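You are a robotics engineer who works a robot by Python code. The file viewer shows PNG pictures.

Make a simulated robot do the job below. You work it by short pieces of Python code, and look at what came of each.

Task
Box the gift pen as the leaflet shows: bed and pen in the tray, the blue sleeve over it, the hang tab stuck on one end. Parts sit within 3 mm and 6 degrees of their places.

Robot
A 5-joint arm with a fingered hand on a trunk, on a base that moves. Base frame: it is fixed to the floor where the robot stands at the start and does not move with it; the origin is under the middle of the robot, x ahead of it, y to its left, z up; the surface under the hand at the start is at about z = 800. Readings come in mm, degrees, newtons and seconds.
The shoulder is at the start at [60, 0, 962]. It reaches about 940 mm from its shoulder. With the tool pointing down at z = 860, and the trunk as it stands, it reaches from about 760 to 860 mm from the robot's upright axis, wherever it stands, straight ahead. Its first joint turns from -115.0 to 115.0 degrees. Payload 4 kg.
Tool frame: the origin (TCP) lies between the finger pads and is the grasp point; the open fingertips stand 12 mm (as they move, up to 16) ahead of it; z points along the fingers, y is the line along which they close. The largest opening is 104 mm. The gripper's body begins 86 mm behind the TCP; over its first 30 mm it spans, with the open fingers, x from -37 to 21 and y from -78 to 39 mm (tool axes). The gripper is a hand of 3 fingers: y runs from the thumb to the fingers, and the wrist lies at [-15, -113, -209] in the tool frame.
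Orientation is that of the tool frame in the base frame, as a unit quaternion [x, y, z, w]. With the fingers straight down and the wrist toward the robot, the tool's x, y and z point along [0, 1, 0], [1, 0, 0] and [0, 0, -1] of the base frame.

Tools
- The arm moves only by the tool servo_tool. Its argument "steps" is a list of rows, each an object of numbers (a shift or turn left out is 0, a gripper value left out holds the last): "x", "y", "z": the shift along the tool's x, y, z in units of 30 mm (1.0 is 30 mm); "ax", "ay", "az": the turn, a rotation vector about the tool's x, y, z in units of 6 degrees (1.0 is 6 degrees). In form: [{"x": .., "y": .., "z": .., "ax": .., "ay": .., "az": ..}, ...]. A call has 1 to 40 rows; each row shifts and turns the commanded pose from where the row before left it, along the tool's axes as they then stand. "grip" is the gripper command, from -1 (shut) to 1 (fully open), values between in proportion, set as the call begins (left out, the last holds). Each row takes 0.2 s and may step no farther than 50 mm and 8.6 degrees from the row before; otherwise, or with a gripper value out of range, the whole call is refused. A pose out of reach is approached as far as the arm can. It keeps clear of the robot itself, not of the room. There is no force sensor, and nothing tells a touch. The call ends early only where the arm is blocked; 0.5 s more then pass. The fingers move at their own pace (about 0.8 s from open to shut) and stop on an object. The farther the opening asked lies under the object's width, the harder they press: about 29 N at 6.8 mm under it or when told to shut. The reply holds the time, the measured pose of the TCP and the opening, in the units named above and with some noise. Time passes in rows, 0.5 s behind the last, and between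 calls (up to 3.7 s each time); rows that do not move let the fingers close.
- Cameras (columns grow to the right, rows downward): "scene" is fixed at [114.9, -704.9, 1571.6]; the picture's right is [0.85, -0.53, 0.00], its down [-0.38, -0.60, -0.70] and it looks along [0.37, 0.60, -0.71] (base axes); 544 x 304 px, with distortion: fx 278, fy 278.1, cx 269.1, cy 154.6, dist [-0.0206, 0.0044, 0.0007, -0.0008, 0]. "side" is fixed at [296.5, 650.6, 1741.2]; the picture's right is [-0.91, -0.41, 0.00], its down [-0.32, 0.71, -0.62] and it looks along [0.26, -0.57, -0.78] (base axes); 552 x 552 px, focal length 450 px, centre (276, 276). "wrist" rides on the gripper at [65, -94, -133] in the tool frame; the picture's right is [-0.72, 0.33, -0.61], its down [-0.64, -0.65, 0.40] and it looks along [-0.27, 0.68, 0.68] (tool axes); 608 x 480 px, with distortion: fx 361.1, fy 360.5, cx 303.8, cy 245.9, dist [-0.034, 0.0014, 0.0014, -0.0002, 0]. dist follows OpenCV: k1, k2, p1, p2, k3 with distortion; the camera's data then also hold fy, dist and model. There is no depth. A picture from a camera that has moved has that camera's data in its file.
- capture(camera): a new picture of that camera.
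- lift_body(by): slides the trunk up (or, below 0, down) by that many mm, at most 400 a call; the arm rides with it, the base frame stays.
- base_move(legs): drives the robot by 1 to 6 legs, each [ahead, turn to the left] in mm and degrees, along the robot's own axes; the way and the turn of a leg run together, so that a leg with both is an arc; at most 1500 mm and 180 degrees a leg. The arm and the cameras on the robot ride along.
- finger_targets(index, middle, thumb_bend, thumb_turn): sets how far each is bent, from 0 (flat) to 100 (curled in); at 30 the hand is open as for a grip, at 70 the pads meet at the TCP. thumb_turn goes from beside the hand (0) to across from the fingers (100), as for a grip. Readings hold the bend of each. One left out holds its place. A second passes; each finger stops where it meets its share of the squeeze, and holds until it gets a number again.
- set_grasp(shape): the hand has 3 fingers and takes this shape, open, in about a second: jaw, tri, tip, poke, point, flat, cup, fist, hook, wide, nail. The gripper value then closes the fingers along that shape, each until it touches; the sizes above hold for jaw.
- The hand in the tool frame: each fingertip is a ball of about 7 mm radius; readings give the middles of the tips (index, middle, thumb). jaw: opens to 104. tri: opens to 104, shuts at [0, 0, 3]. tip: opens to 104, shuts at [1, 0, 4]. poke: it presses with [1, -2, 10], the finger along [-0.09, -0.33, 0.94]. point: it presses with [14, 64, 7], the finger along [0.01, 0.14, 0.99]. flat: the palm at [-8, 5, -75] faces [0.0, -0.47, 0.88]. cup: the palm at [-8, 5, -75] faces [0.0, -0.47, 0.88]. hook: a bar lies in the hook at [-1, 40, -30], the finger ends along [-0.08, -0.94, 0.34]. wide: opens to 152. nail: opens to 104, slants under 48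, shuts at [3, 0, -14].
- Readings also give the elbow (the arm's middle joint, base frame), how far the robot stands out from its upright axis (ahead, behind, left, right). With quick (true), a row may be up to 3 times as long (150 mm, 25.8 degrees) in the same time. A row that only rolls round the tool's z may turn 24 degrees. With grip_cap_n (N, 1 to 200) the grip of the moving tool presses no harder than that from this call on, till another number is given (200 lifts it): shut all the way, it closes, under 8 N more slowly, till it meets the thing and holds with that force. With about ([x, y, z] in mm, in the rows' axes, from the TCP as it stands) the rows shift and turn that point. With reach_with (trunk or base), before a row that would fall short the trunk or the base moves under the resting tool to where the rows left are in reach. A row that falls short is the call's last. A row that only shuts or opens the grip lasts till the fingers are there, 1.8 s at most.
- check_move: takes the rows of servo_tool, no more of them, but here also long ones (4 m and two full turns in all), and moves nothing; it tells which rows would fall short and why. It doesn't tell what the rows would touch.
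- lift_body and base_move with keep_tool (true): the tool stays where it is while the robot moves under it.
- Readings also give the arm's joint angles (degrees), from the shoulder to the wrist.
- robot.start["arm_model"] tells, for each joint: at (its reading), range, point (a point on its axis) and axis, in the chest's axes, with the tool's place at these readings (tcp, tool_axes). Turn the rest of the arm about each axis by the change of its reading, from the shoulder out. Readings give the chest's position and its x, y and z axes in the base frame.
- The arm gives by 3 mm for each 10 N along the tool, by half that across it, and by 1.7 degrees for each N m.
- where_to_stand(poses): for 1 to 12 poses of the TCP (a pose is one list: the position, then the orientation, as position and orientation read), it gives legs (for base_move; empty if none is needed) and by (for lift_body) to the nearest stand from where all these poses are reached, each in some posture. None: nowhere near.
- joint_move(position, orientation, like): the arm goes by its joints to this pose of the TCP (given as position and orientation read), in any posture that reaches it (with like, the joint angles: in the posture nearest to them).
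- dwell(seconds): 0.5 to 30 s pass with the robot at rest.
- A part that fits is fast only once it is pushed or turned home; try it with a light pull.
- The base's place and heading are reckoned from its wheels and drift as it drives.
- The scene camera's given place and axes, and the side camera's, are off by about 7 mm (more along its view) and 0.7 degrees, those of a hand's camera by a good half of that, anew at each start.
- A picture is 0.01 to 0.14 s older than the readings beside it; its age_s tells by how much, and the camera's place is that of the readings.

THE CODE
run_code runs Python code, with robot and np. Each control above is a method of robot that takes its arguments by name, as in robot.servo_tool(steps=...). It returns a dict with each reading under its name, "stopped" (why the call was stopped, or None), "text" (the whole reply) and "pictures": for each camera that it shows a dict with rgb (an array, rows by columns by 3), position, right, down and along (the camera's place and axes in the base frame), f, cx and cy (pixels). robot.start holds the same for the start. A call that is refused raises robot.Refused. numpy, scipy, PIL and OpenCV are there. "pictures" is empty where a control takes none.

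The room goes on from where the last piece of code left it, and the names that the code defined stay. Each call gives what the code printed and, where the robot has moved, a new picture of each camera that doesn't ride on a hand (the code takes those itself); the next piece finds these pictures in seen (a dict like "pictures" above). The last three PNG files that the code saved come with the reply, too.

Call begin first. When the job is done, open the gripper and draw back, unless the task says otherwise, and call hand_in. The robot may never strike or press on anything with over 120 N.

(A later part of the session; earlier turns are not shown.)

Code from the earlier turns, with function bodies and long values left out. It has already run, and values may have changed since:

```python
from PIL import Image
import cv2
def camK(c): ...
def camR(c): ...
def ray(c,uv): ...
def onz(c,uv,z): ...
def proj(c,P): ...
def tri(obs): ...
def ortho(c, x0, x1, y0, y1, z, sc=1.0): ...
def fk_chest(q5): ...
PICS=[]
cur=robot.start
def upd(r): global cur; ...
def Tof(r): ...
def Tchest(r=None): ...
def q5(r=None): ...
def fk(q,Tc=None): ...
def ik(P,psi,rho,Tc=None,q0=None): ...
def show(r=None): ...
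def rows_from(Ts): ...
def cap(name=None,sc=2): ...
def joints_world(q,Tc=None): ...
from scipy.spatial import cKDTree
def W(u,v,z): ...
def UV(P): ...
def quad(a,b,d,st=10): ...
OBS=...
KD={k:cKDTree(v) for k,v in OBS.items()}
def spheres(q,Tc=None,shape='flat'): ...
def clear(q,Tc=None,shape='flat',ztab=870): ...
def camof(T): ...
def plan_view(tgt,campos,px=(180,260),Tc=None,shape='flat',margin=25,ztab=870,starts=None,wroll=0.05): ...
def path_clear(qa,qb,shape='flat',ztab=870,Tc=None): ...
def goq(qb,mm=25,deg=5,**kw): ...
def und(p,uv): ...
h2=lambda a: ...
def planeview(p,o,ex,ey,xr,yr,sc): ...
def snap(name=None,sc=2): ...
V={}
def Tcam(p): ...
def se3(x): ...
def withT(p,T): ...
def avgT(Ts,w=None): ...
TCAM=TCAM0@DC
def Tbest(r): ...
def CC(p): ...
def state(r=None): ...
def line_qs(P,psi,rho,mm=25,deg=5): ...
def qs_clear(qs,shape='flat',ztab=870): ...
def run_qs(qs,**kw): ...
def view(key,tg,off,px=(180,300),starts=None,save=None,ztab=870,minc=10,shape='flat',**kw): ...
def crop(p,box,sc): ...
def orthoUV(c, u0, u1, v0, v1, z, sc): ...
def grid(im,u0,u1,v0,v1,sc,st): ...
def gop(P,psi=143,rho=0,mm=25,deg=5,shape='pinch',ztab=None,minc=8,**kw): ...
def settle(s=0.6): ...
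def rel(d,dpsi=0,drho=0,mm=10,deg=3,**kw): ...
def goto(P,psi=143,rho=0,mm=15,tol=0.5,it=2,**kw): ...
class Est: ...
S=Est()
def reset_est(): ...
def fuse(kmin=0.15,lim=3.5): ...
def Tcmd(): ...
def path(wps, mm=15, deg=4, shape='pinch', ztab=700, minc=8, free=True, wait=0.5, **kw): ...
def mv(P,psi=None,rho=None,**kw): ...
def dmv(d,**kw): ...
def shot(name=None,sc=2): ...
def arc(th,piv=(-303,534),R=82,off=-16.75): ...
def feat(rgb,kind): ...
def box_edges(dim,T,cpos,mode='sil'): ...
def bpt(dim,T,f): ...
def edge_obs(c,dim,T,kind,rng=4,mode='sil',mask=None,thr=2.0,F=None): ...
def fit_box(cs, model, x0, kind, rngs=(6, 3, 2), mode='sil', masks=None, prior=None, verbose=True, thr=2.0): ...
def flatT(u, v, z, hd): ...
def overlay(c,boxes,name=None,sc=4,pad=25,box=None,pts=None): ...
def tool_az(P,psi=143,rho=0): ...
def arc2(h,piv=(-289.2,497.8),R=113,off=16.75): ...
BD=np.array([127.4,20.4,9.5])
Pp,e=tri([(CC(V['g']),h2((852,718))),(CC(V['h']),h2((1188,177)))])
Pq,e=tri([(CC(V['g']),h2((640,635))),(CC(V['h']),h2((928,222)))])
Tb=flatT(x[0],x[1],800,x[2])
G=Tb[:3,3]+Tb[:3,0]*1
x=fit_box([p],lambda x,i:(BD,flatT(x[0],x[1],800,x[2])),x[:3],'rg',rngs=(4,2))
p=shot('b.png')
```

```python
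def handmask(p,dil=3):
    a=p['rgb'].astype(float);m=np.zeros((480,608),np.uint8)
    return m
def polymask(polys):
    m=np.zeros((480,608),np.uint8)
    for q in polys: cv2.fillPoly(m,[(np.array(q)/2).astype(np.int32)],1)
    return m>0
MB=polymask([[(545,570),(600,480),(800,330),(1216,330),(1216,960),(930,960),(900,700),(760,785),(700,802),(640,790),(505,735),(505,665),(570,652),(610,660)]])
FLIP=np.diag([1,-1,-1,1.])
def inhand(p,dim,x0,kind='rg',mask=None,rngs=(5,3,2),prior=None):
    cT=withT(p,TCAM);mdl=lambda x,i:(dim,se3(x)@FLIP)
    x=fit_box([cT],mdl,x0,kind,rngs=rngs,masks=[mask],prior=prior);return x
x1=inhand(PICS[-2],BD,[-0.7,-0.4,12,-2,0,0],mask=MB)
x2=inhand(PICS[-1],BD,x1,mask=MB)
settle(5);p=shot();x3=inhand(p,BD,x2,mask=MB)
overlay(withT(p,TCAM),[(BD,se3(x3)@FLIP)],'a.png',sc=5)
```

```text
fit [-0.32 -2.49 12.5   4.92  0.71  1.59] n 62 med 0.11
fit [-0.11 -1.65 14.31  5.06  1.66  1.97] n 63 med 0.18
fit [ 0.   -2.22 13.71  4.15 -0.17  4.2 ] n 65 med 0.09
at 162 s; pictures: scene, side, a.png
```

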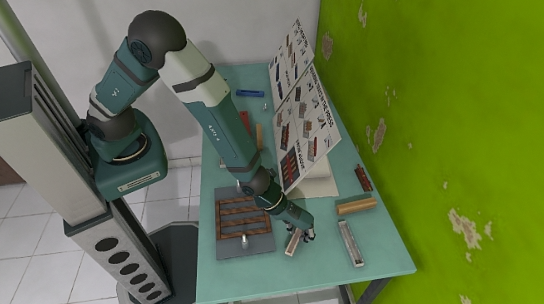

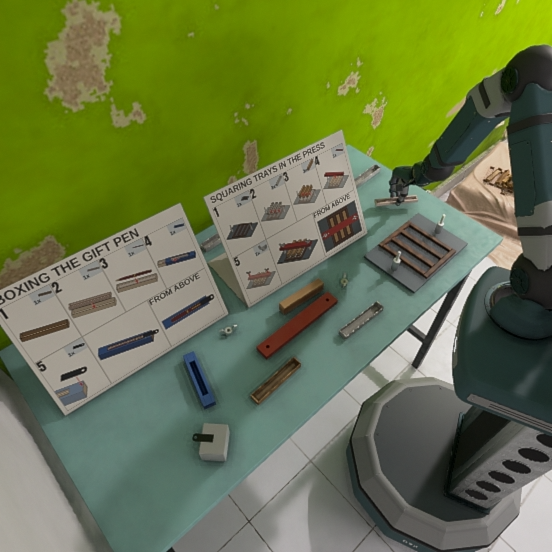

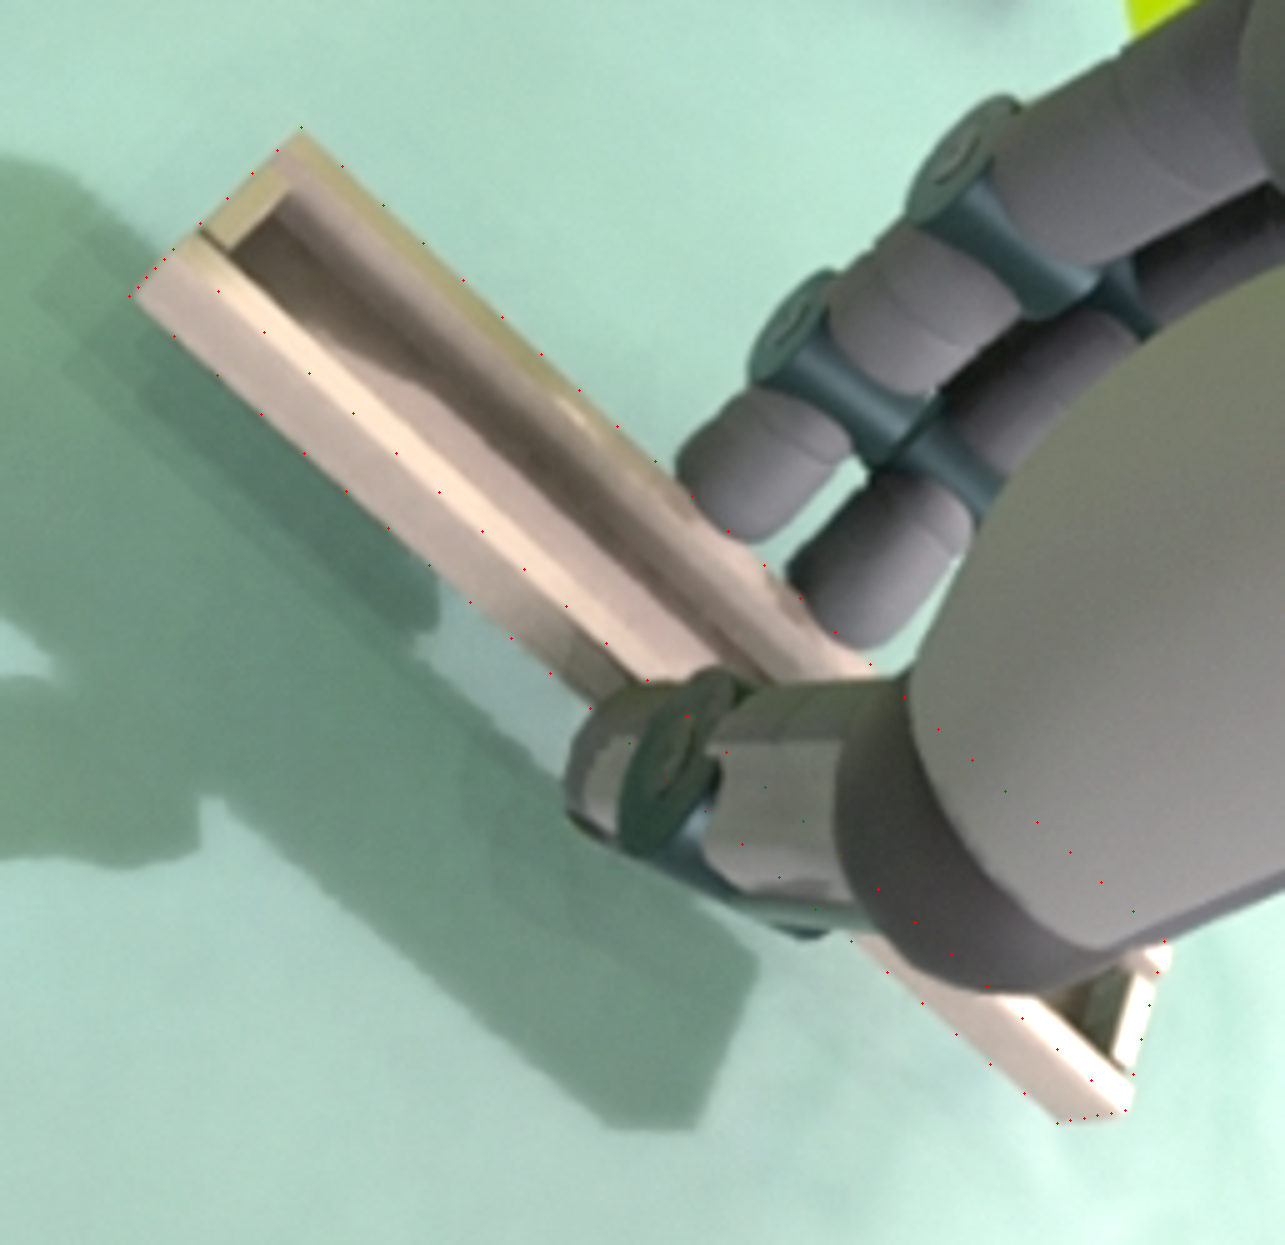

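```python
print([ (i,np.round(q['T'][:3,3],1)) for i,q in enumerate(PICS) if 'T' in q][-8:])
cs=[withT(q,q['T']@TCAM) for q in PICS[-6:-3]]
MB2=polymask([[(570,540),(600,470),(800,330),(1216,330),(1216,960),(930,960),(900,700),(760,830),(700,840),(590,830),(490,760),(495,690),(640,680)]])
for kind in('rg','warm'):
    xx=fit_box(cs,lambda x,i:(x[3:6],flatT(x[0],x[1],x[6],x[2])),[-227,521.8,29.9,127.5,20.5,9.5,800],kind,rngs=(4,3,2),masks=[MB2]*3)
d=np.abs(PICS[-1]['rgb'].astype(int)-PICS[-2]['rgb'].astype(int)).sum(2)
Image.fromarray(np.clip(d*3,0,255).astype(np.uint8)).resize((1216,960)).save('a.png')
crop(PICS[-3],(250,250,350,380),9).save('b.png')
```

```text
[(29, array([ 394.6, -484.4,  880.2])), (30, array([ 399.2, -459. ,  880.1])), (31, array([ 393.4, -434.7,  880. ])), (32, array([ 388.1, -416.9,  829.8])), (33, array([ 387.2, -417.1,  813. ])), (34, array([ 387.1, -416.8,  812.2])), (35, array([ 386.9, -416.9,  837.4])), (36, array([ 386.9, -416.9,  837.4]))]
fit [-227.56  522.31   29.88  127.77   20.92    9.13  798.83] n 213 med 0.22
fit [-227.31  522.33   29.86  127.87   20.98    9.92  798.69] n 216 med 0.19
at 162 s; pictures: a.png, b.png
```

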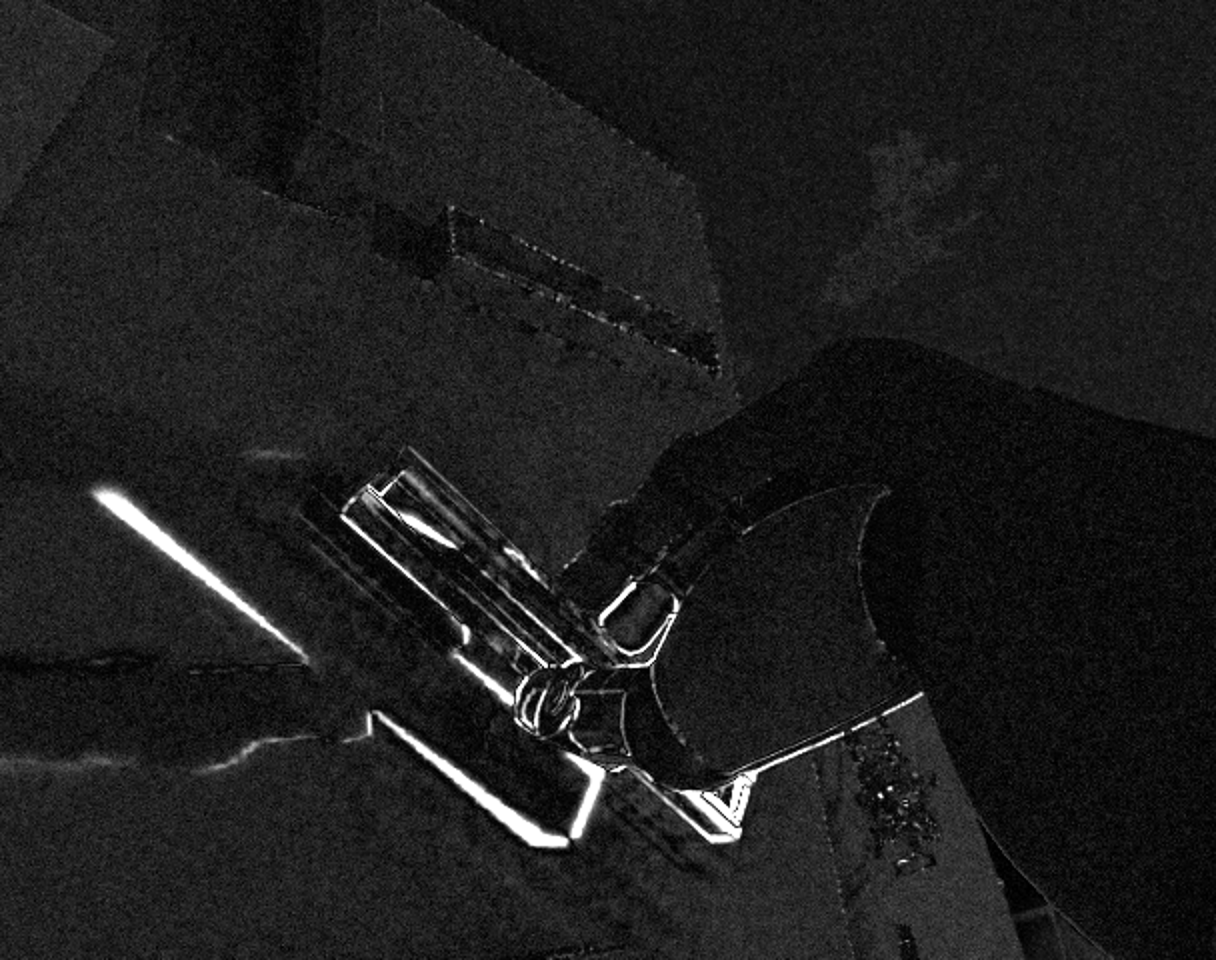

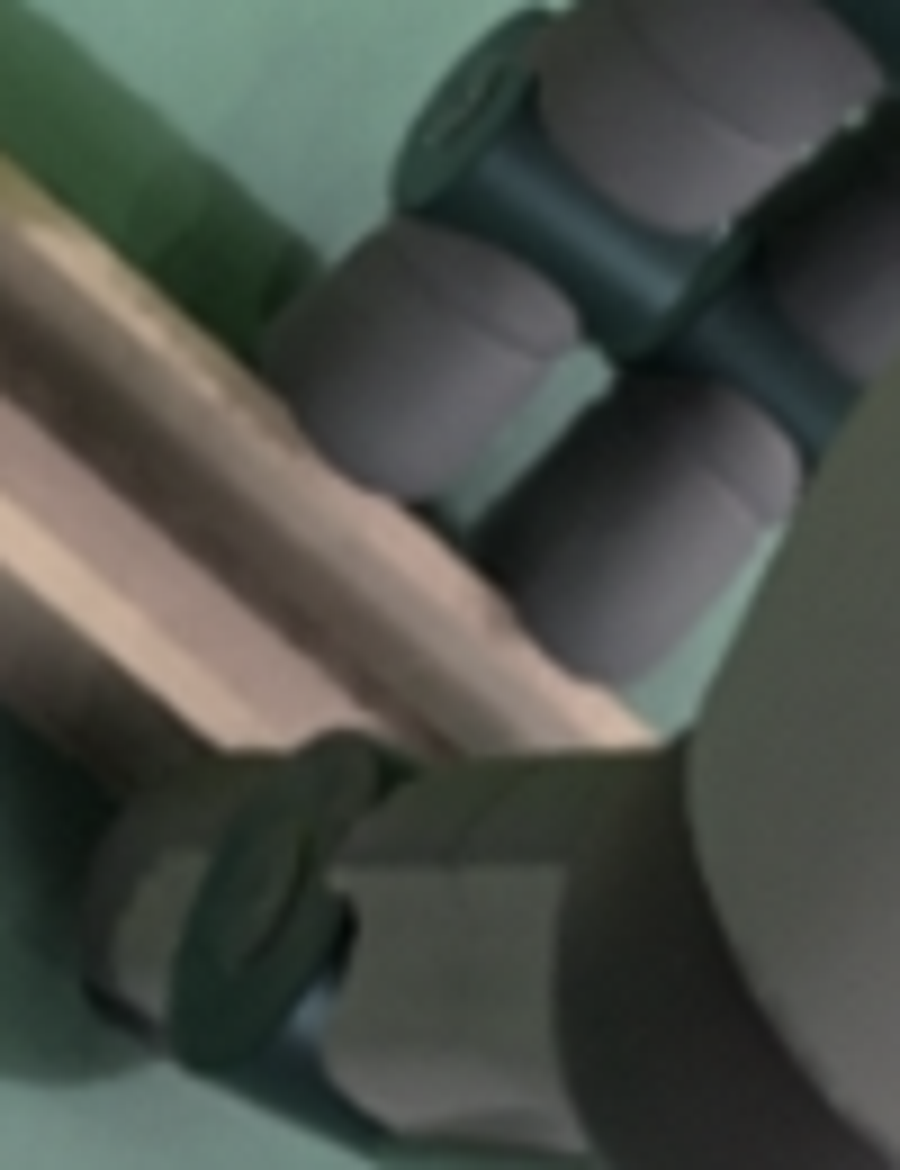

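```python
mv([S.P[0],S.P[1],814.0],mm=8,wait=0)
upd(robot.servo_tool(steps=[{}]*2,grip=-0.35));settle(0.5);print(cur['finger_gap'])
p=shot('a.png')
ZT=798.8;BD=np.array([127.8,20.9,9.3])
x=fit_box([p],lambda x,i:(BD,flatT(x[0],x[1],ZT,x[2])),[-227.5,522.3,29.9],'rg',rngs=(10,6,4,2),masks=[MB2])
print(np.linalg.inv(Tcmd())@flatT(x[0],x[1],ZT,x[2]))
for z in [812,811,810,809,808]:
    mv([S.P[0],S.P[1],z],free=False);p=shot();print(z,S.e,cur['fingertips'],cur['bend'])
    if z==812: ref=p
    xx=fit_box([p],lambda x_,i:(BD,flatT(x[0],x[1],x_[0],x[2])),[ZT],'rg',rngs=(4,2),masks=[MB2])
mv([S.P[0],S.P[1],811],free=False)
```

```text
34.9
fit [-226.59  521.43   33.  ] n 59 med 0.22
[[ 1.    0.05  0.   -0.46]
 [ 0.05 -1.    0.03 -0.71]
 [ 0.   -0.03 -1.   15.18]
 [ 0.    0.    0.    1.  ]]
812 [-0.89  0.22  0.52] [[5.6, 24.0, 3.8], [-11.4, 24.2, 3.2], [-0.5, -24.9, 2.8]] [57.0, 58.0, 57.0, 100.0]
fit [797.92] n 58 med 0.14
811 [ 0.68 -1.03  2.2 ] [[5.6, 24.0, 3.8], [-11.4, 24.2, 3.2], [-0.8, -26.4, 3.1]] [57.0, 58.0, 56.0, 100.0]
fit [795.78] n 55 med 0.19
810 [ 0.4  -0.7   3.04] [[5.6, 24.0, 3.8], [-11.4, 24.2, 3.2], [-0.8, -25.1, 3.0]] [57.0, 58.0, 57.0, 100.0]
fit [795.7] n 46 med 0.12
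809 [0.75 0.15 2.94] [[5.6, 24.0, 3.8], [-11.4, 24.2, 3.2], [-0.8, -25.1, 3.0]] [57.0, 58.0, 57.0, 100.0]
Traceback (most recent call last):
  File "code35", line 11, in <module>
    xx=fit_box([p],lambda x_,i:(BD,flatT(x[0],x[1],x_[0],x[2])),[ZT],'rg',rngs=(4,2),masks=[MB2])
  File "code27", line 51, in fit_box
    o=least_squares(res,x,loss='cauchy',f_scale=0.5);x=o.x
  File "code27", line 50, in res
    return np.concatenate(r+([prior(x)] if prior else []))
           ~~~~~~~~~~~~~~^^^^^^^^^^^^^^^^^^^^^^^^^^^^^^^^^
ValueError: need at least one array to concatenate
at 170 s; pictures: scene, side, a.png
```

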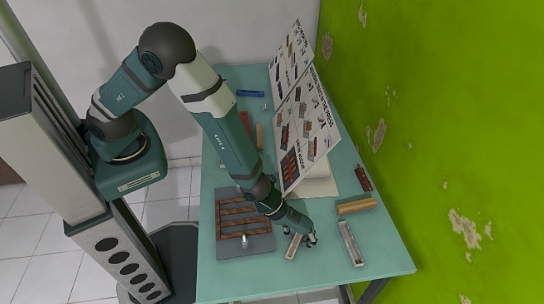

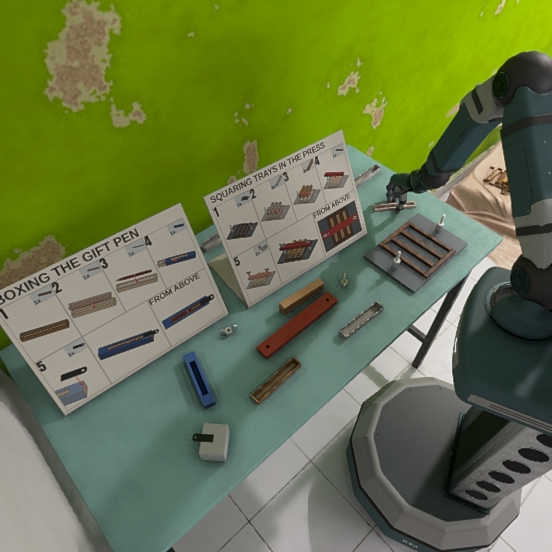

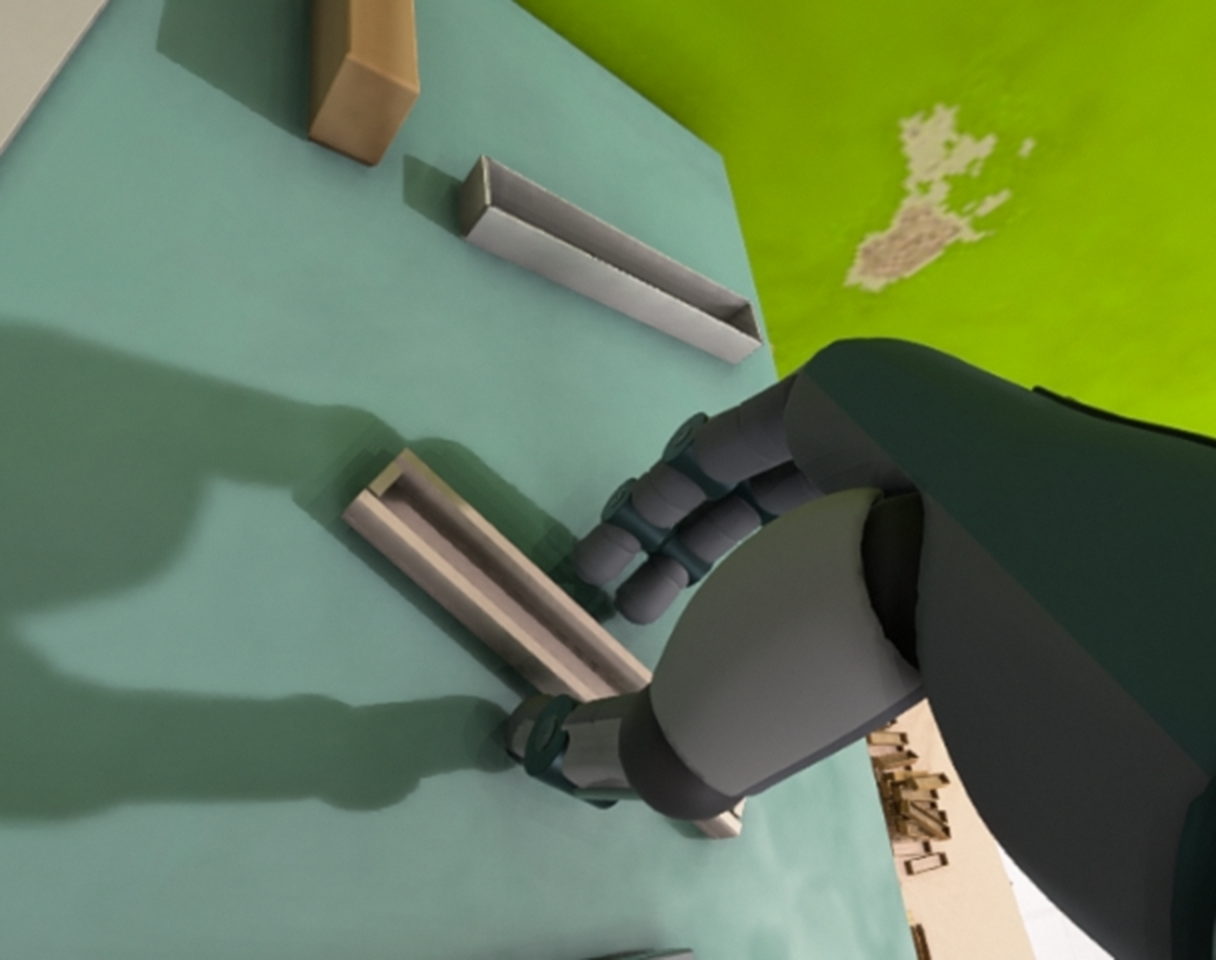

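```python
mv([S.P[0],S.P[1],860],143,0,mm=10)
upd(robot.set_grasp(shape='nail'))
def grip(g,cap=None,t=0.8):
    kw={} if cap is None else dict(grip_cap_n=cap)
    upd(robot.servo_tool(steps=[{}],grip=g,**kw));upd(robot.dwell(seconds=t));print('grip',g,'gap',cur['finger_gap'],cur['fingertips'],cur['bend'])
ims=[]
for g in(-0.1,-0.35,-0.6,-0.8):
    grip(g,200);ims.append(np.array(crop(shot(),(230,170,450,420),3)))
Image.fromarray(np.vstack([np.hstack(ims[:2]),np.hstack(ims[2:])])).save('a.png')
```

```text
grip -0.1 gap 46.9 [[1.5, 30.0, -13.8], [-9.0, -2.9, -47.1], [0.4, -31.8, -13.9]] [61.0, 93.0, 39.0, 100.0]
grip -0.35 gap 34.5 [[1.6, 24.4, -13.8], [-8.9, -3.8, -47.0], [2.1, -24.9, -14.7]] [68.0, 93.0, 49.0, 100.0]
grip -0.6 gap 20.0 [[3.4, 18.4, -12.7], [-9.0, -3.9, -47.4], [2.2, -17.8, -15.1]] [72.0, 93.0, 50.0, 100.0]
grip -0.8 gap 9.9 [[2.8, 11.9, -13.5], [-9.0, -3.9, -47.4], [2.7, -12.4, -15.3]] [74.0, 93.0, 50.0, 100.0]
at 181 s; pictures: scene, side, a.png
```

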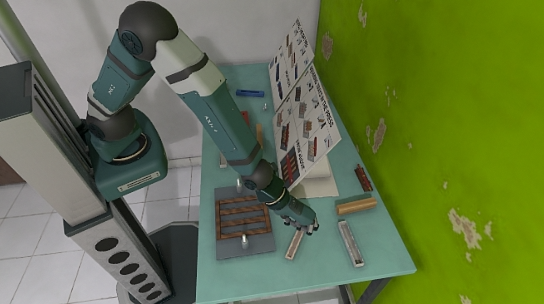

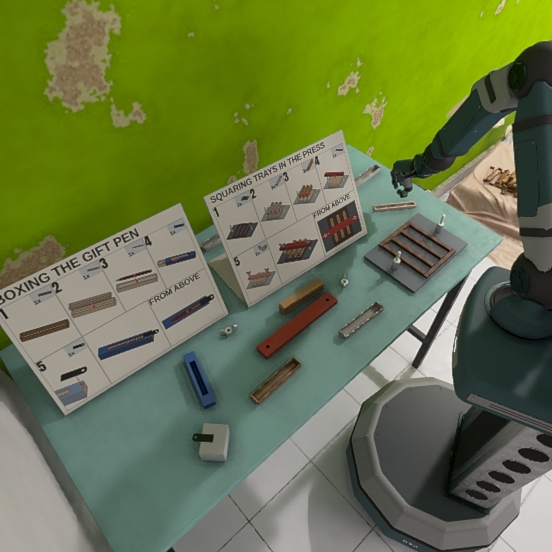

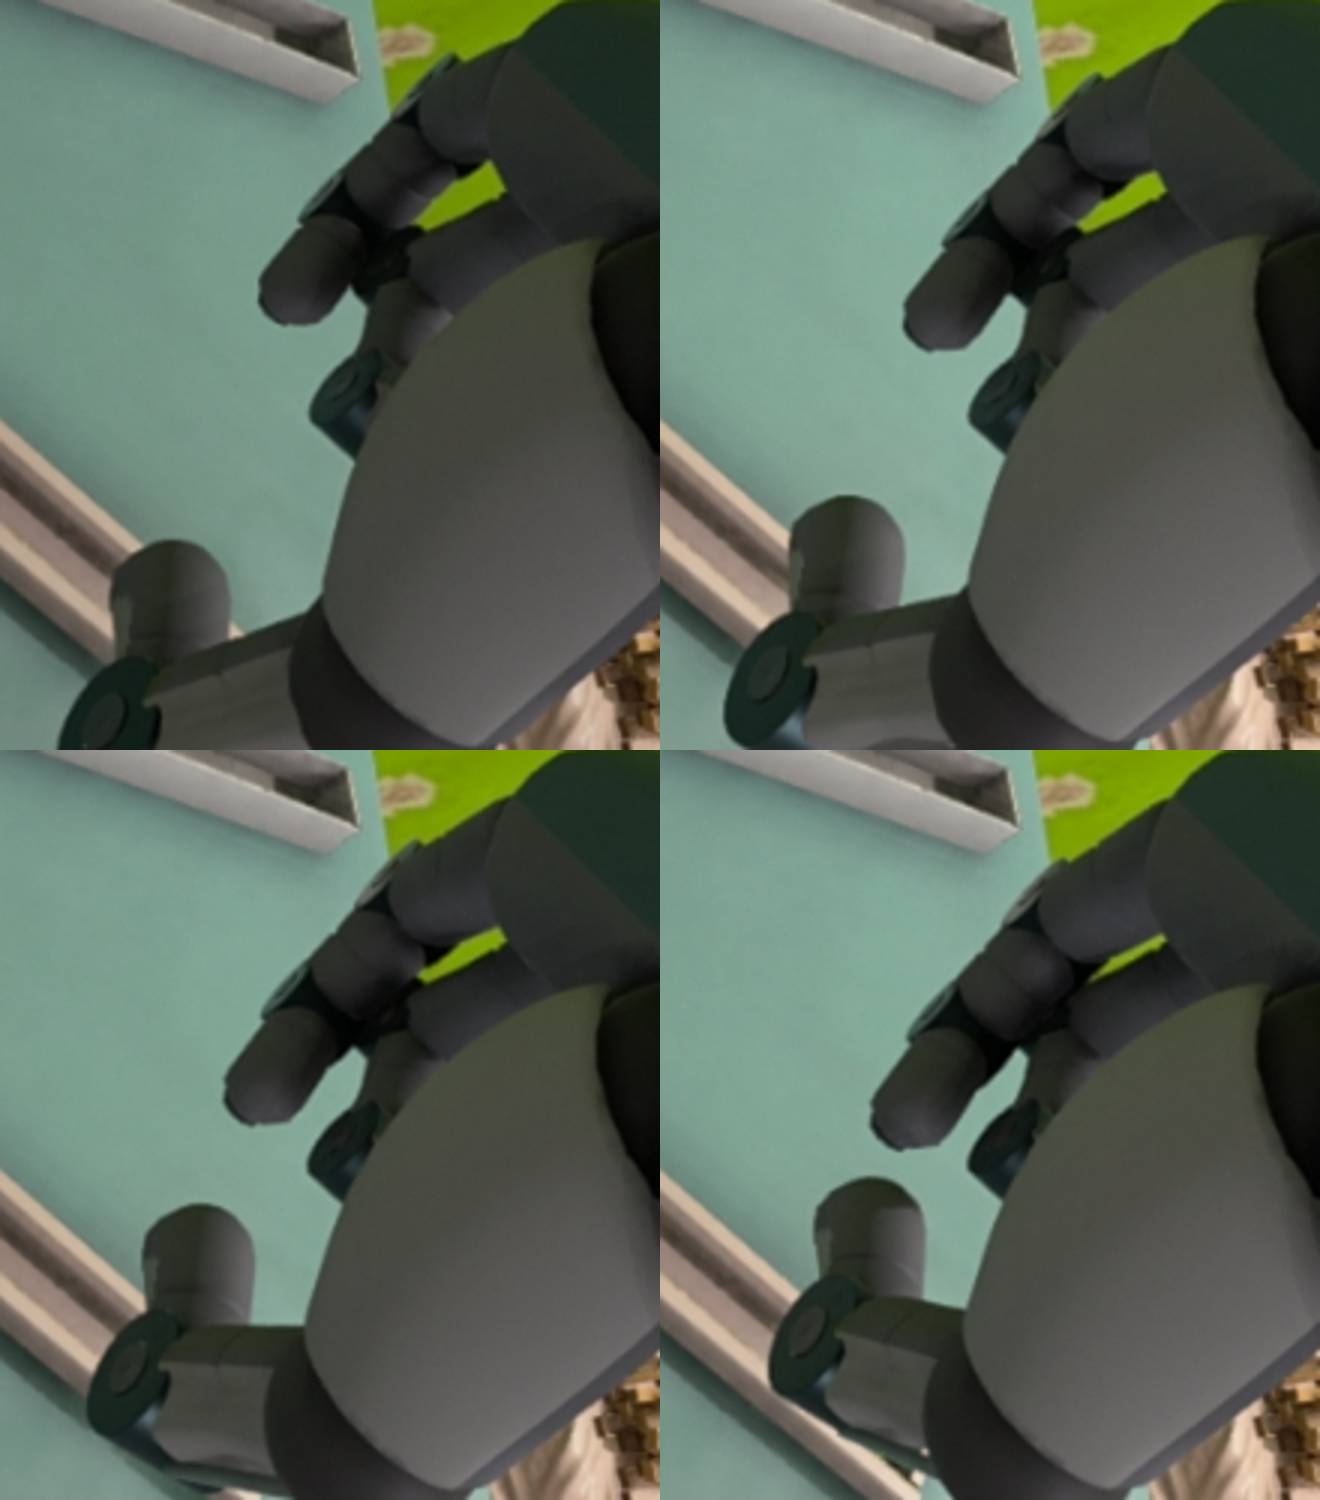

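```python
grip(-0.35)
Tb=flatT(x[0],x[1],ZT,x[2])
mv([S.P[0],S.P[1],850],143,0)
G=Tb[:3,3]-Tcmd()[:3,0]*2.4
mv([G[0],G[1],815]);p=shot('a.png')
mv([G[0],G[1],797],mm=5);ref=shot()
def imshift(p,ref,box=(0,0,240,200)):
    x0,y0,x1,y1=box;f=lambda q:np.log(q['rgb'][y0:y1,x0:x1].astype(np.float32).mean(2)+5)
    a,b=f(ref),f(p);w=cv2.createHanningWindow(a.shape[::-1],cv2.CV_32F)
    return np.round(cv2.phaseCorrelate(a-a.mean(),b-b.mean(),w)[0],2)
for z in [796,795,794,793,792,791]:
    mv([S.P[0],S.P[1],z],free=False);p=shot();sh=imshift(p,ref,(130,20,300,140));ref=p;print(z,S.e,cur['fingertips'],sh)
    if np.linalg.norm(sh)<0.35: break
shot('b.png');
```

```text
grip -0.35 gap 34.0 [[2.5, 24.2, -14.8], [-9.0, -3.9, -47.4], [1.7, -24.5, -14.9]] [69.0, 93.0, 49.0, 100.0]
796 [ 1.14 -0.35  1.98] [[2.5, 24.2, -14.8], [-9.0, -3.9, -47.4], [1.7, -24.5, -14.9]] [ 1.62 -2.09]
795 [ 1.5  -0.42  0.29] [[2.5, 24.2, -14.8], [-9.0, -3.9, -47.4], [1.7, -24.5, -14.9]] [ 1.58 -1.47]
794 [ 1.43  0.57 -0.19] [[2.5, 24.2, -14.8], [-9.0, -3.9, -47.4], [1.7, -24.5, -14.9]] [ 0.82 -1.39]
793 [ 0.69  0.62 -0.34] [[2.5, 24.2, -14.8], [-9.0, -3.9, -47.4], [1.7, -24.5, -14.9]] [ 0.92 -1.79]
792 [0.67 0.68 1.1 ] [[2.5, 24.2, -14.8], [-9.0, -3.9, -47.4], [1.7, -24.5, -14.9]] [-0.42  0.41]
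791 [1.09 0.19 1.86] [[2.5, 24.2, -14.8], [-9.0, -3.9, -47.4], [1.7, -24.5, -14.9]] [0.09 0.1 ]
at 193 s; pictures: scene, side, a.png, b.png
```

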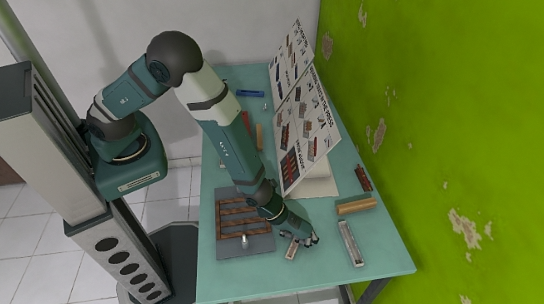

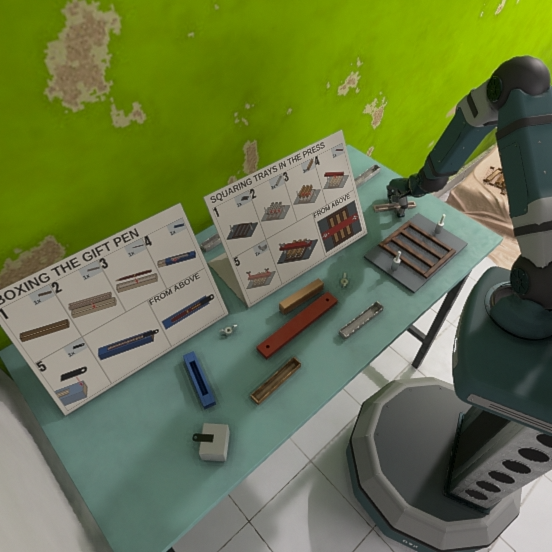

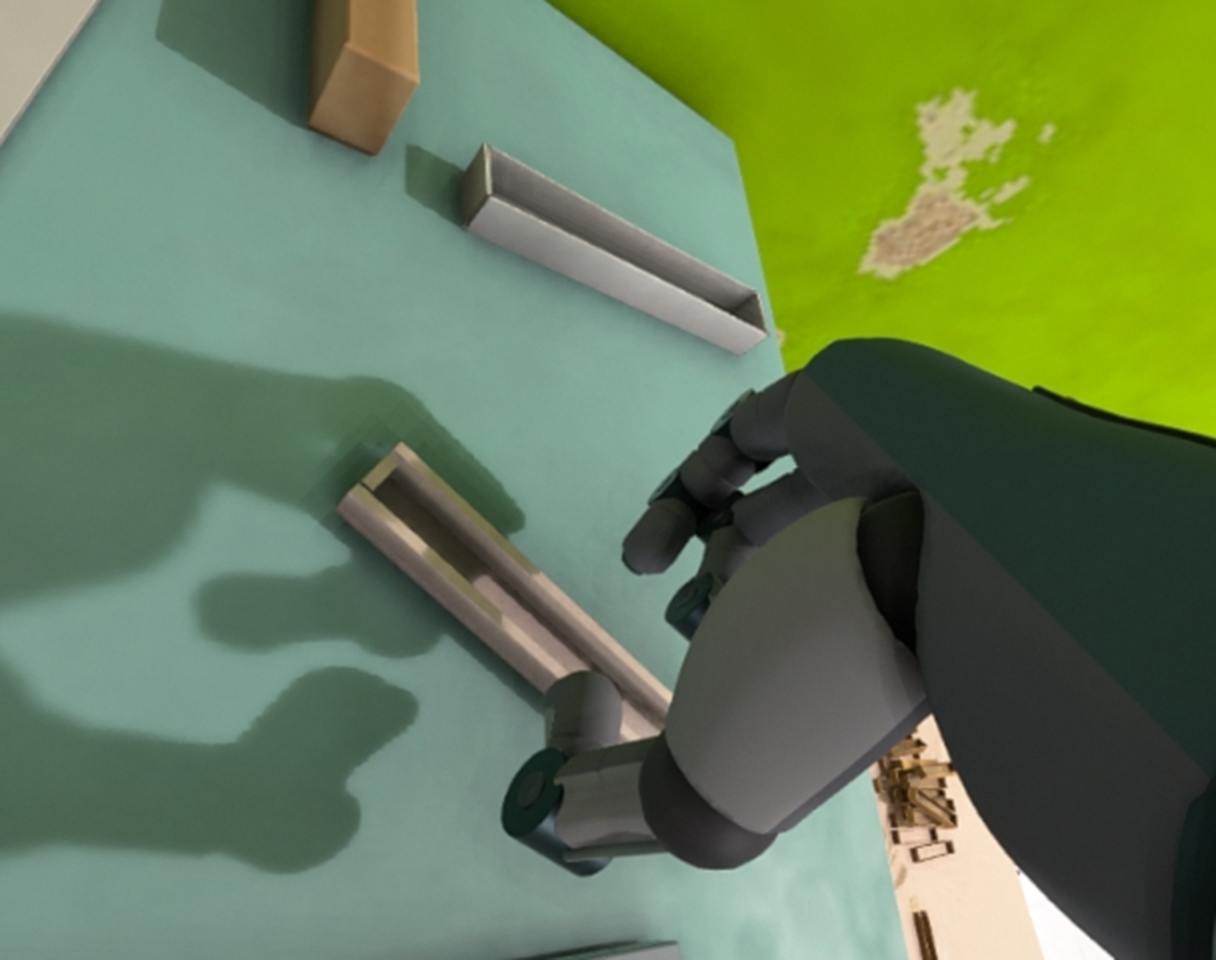

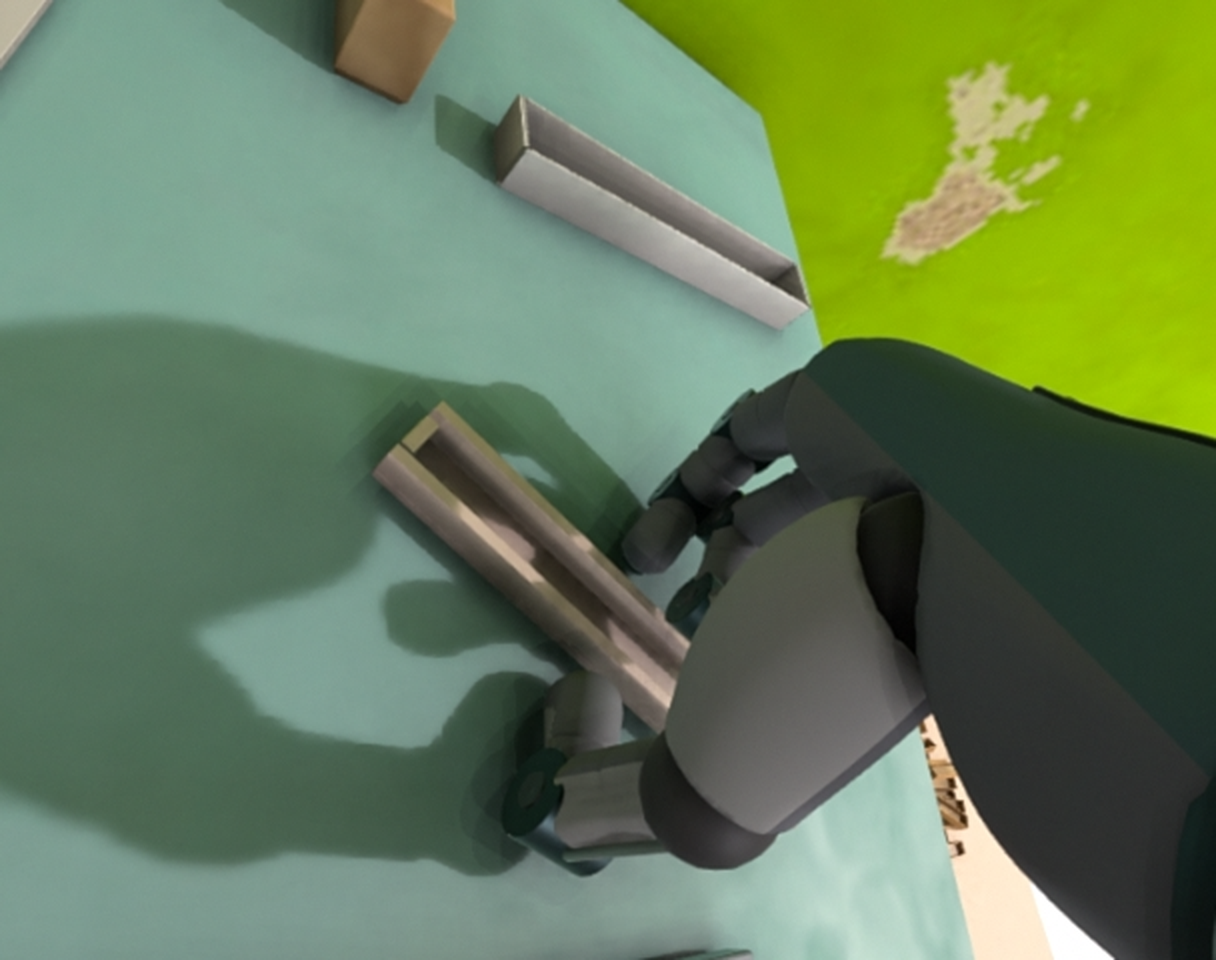

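```python
mv([S.P[0],S.P[1],792.3],free=False)
grip(-1,5,1.0);p0=shot('a.png')
dmv([0,0,12],mm=4);p1=shot('b.png');print(cur['finger_gap'],cur['fingertips'])
settle(3);p2=shot();print(cur['finger_gap'],cur['fingertips'])
d=np.abs(p1['rgb'].astype(int)-p2['rgb'].astype(int)).sum(2)
Image.fromarray(np.clip(d*3,0,255).astype(np.uint8)).save('c.png')
```

```text
grip -1 gap 15.9 [[2.6, 15.3, -13.0], [-8.6, -4.1, -57.3], [2.3, -17.8, -15.4]] [73.0, 99.0, 50.0, 100.0]
15.8 [[2.6, 15.3, -13.0], [-8.6, -4.1, -57.3], [2.3, -17.8, -15.4]]
15.8 [[2.6, 15.3, -13.0], [-8.6, -4.1, -57.3], [2.3, -17.8, -15.4]]
at 201 s; pictures: scene, side, a.png, b.png, c.png
```

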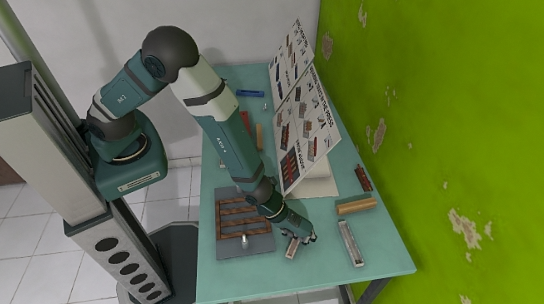

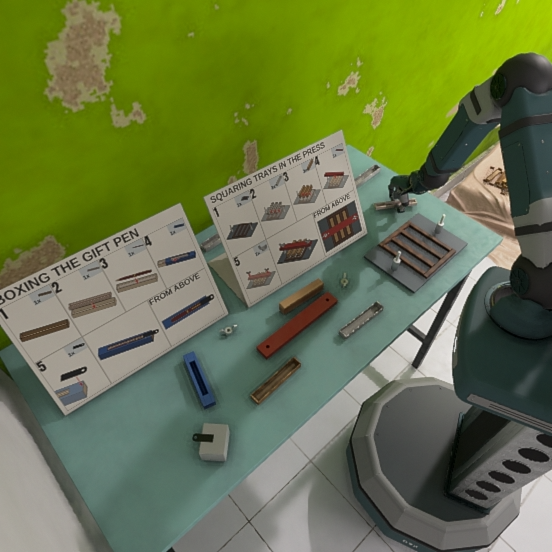

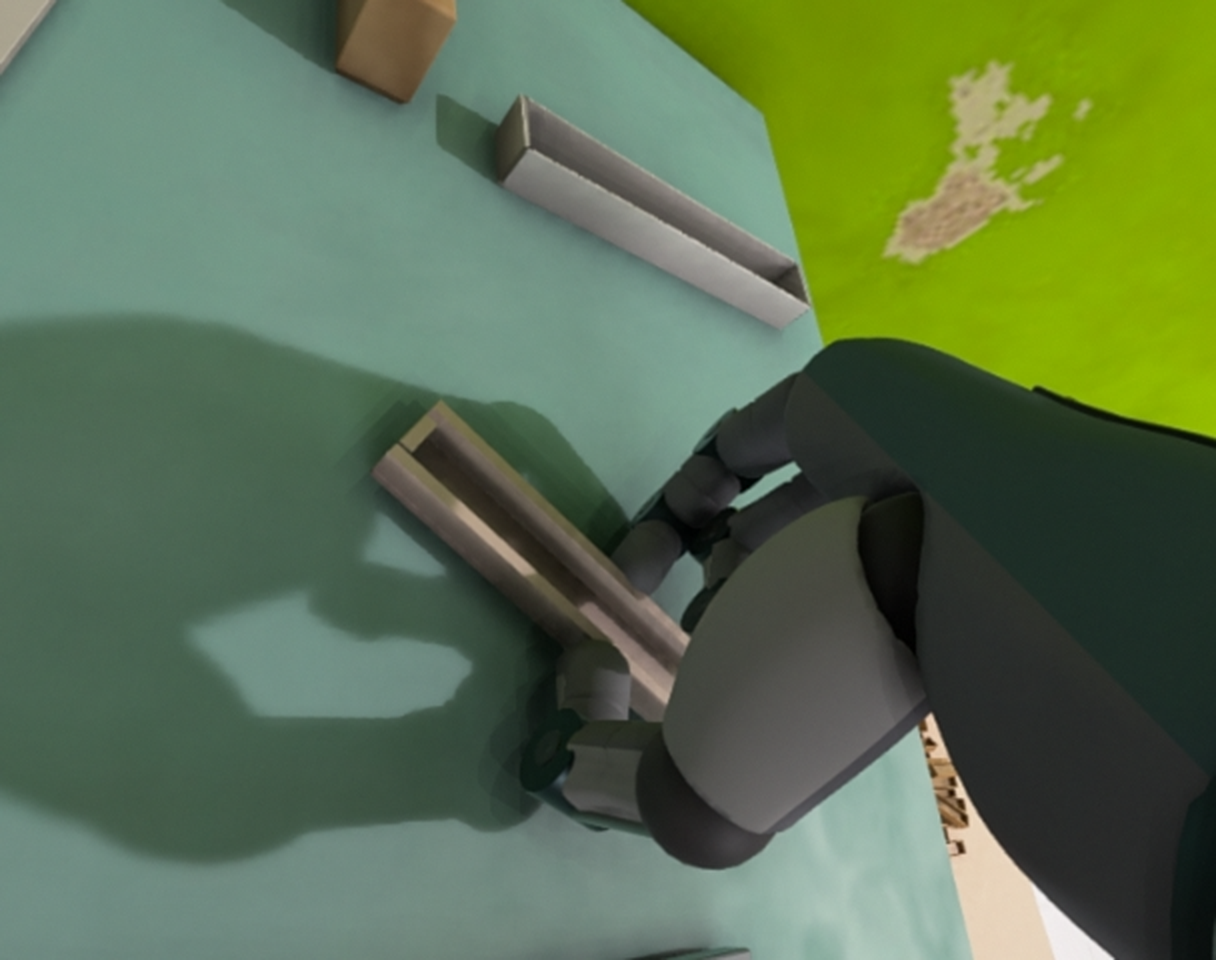

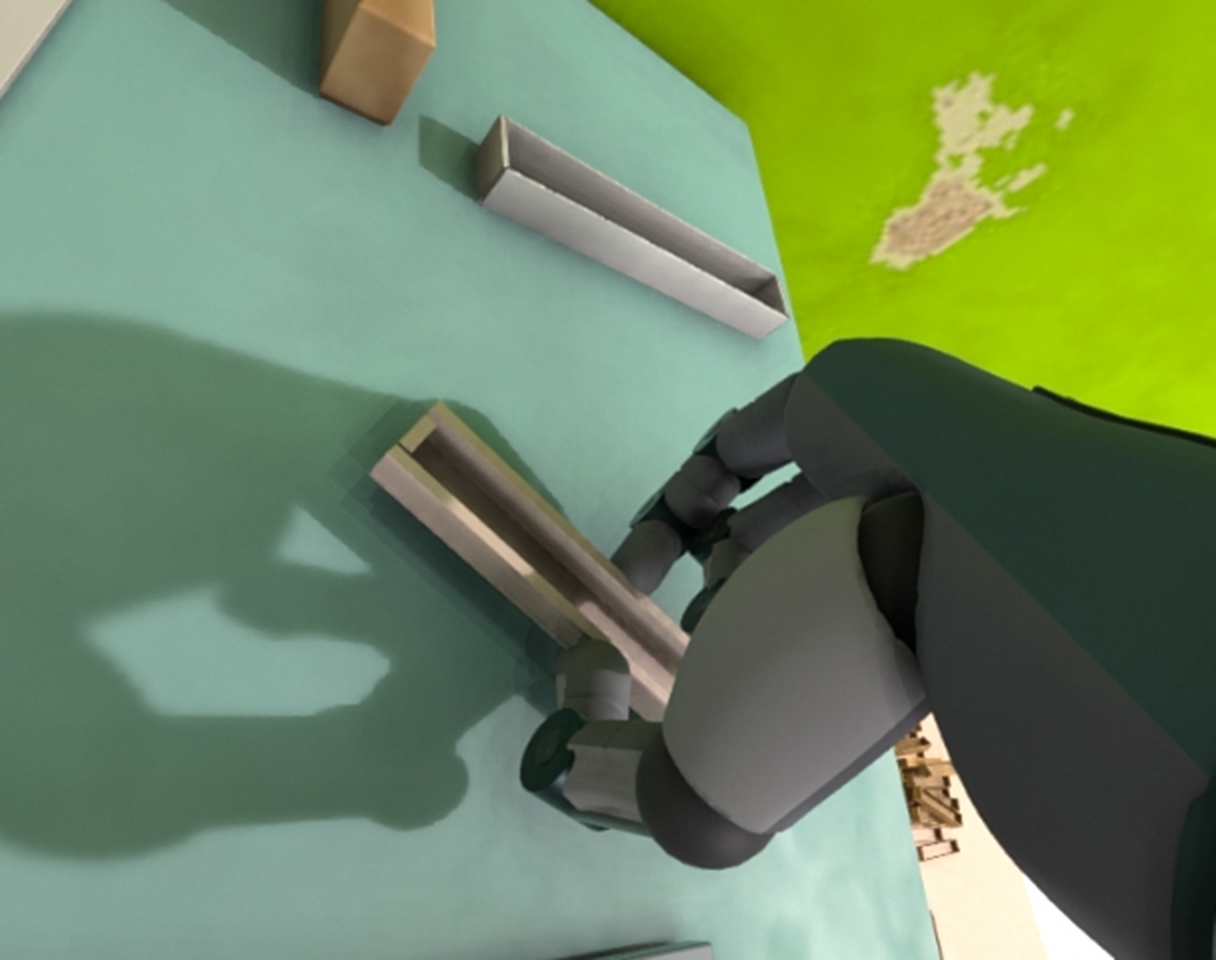

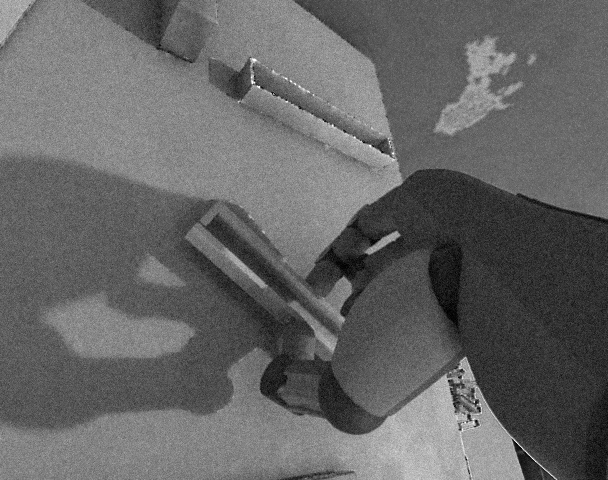

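```python
MN=polymask([[(600,560),(625,500),(800,330),(1216,330),(1216,960),(930,960),(760,880),(500,830),(510,700),(545,690),(550,635),(600,628),(640,660),(660,690),(680,630),(640,605)]])
T0=p0['T'].copy();T0[2,3]=792.9;c0=withT(p0,T0@TCAM)
xg=fit_box([c0],lambda x,i:(BD,flatT(x[0],x[1],ZT,x[2])),x[:3],'rg',rngs=(5,3,2),masks=[MN])
HB=np.linalg.inv(T0)@flatT(xg[0],xg[1],ZT,xg[2]);print(HB)
def pitchfit(p,H,dim,kind='rg',mask=None,piv=(2.5,0,-14.2),x0=(0,0)):
    cT=withT(p,TCAM);Pv=se3(np.r_[piv,0,0,0])
    mdl=lambda x,i:(dim,Pv@se3([0,0,x[1],0,x[0],0])@np.linalg.inv(Pv)@H)
    x=fit_box([cT],mdl,x0,kind,rngs=(5,3,2),masks=[mask]);return x,mdl(x,0)[1]
for q in(p0,p1,p2): pitchfit(q,HB,BD,mask=MN)
settle(15);p3=shot();_,H=pitchfit(p3,HB,BD,mask=MN)
overlay(withT(p3,TCAM),[(BD,H)],'a.png',sc=4)
```

```text
fit [-227.33  520.71   32.55] n 50 med 0.35
[[ 1.    0.04 -0.    1.31]
 [ 0.04 -1.   -0.   -0.33]
 [-0.    0.   -1.   -5.9 ]
 [ 0.    0.    0.    1.  ]]
fit [0.06 0.19] n 50 med 0.31
fit [0.09 0.51] n 50 med 0.28
fit [0.23 0.63] n 50 med 0.25
fit [-2.1   0.06] n 50 med 0.26
at 216 s; pictures: scene, side, a.png
```

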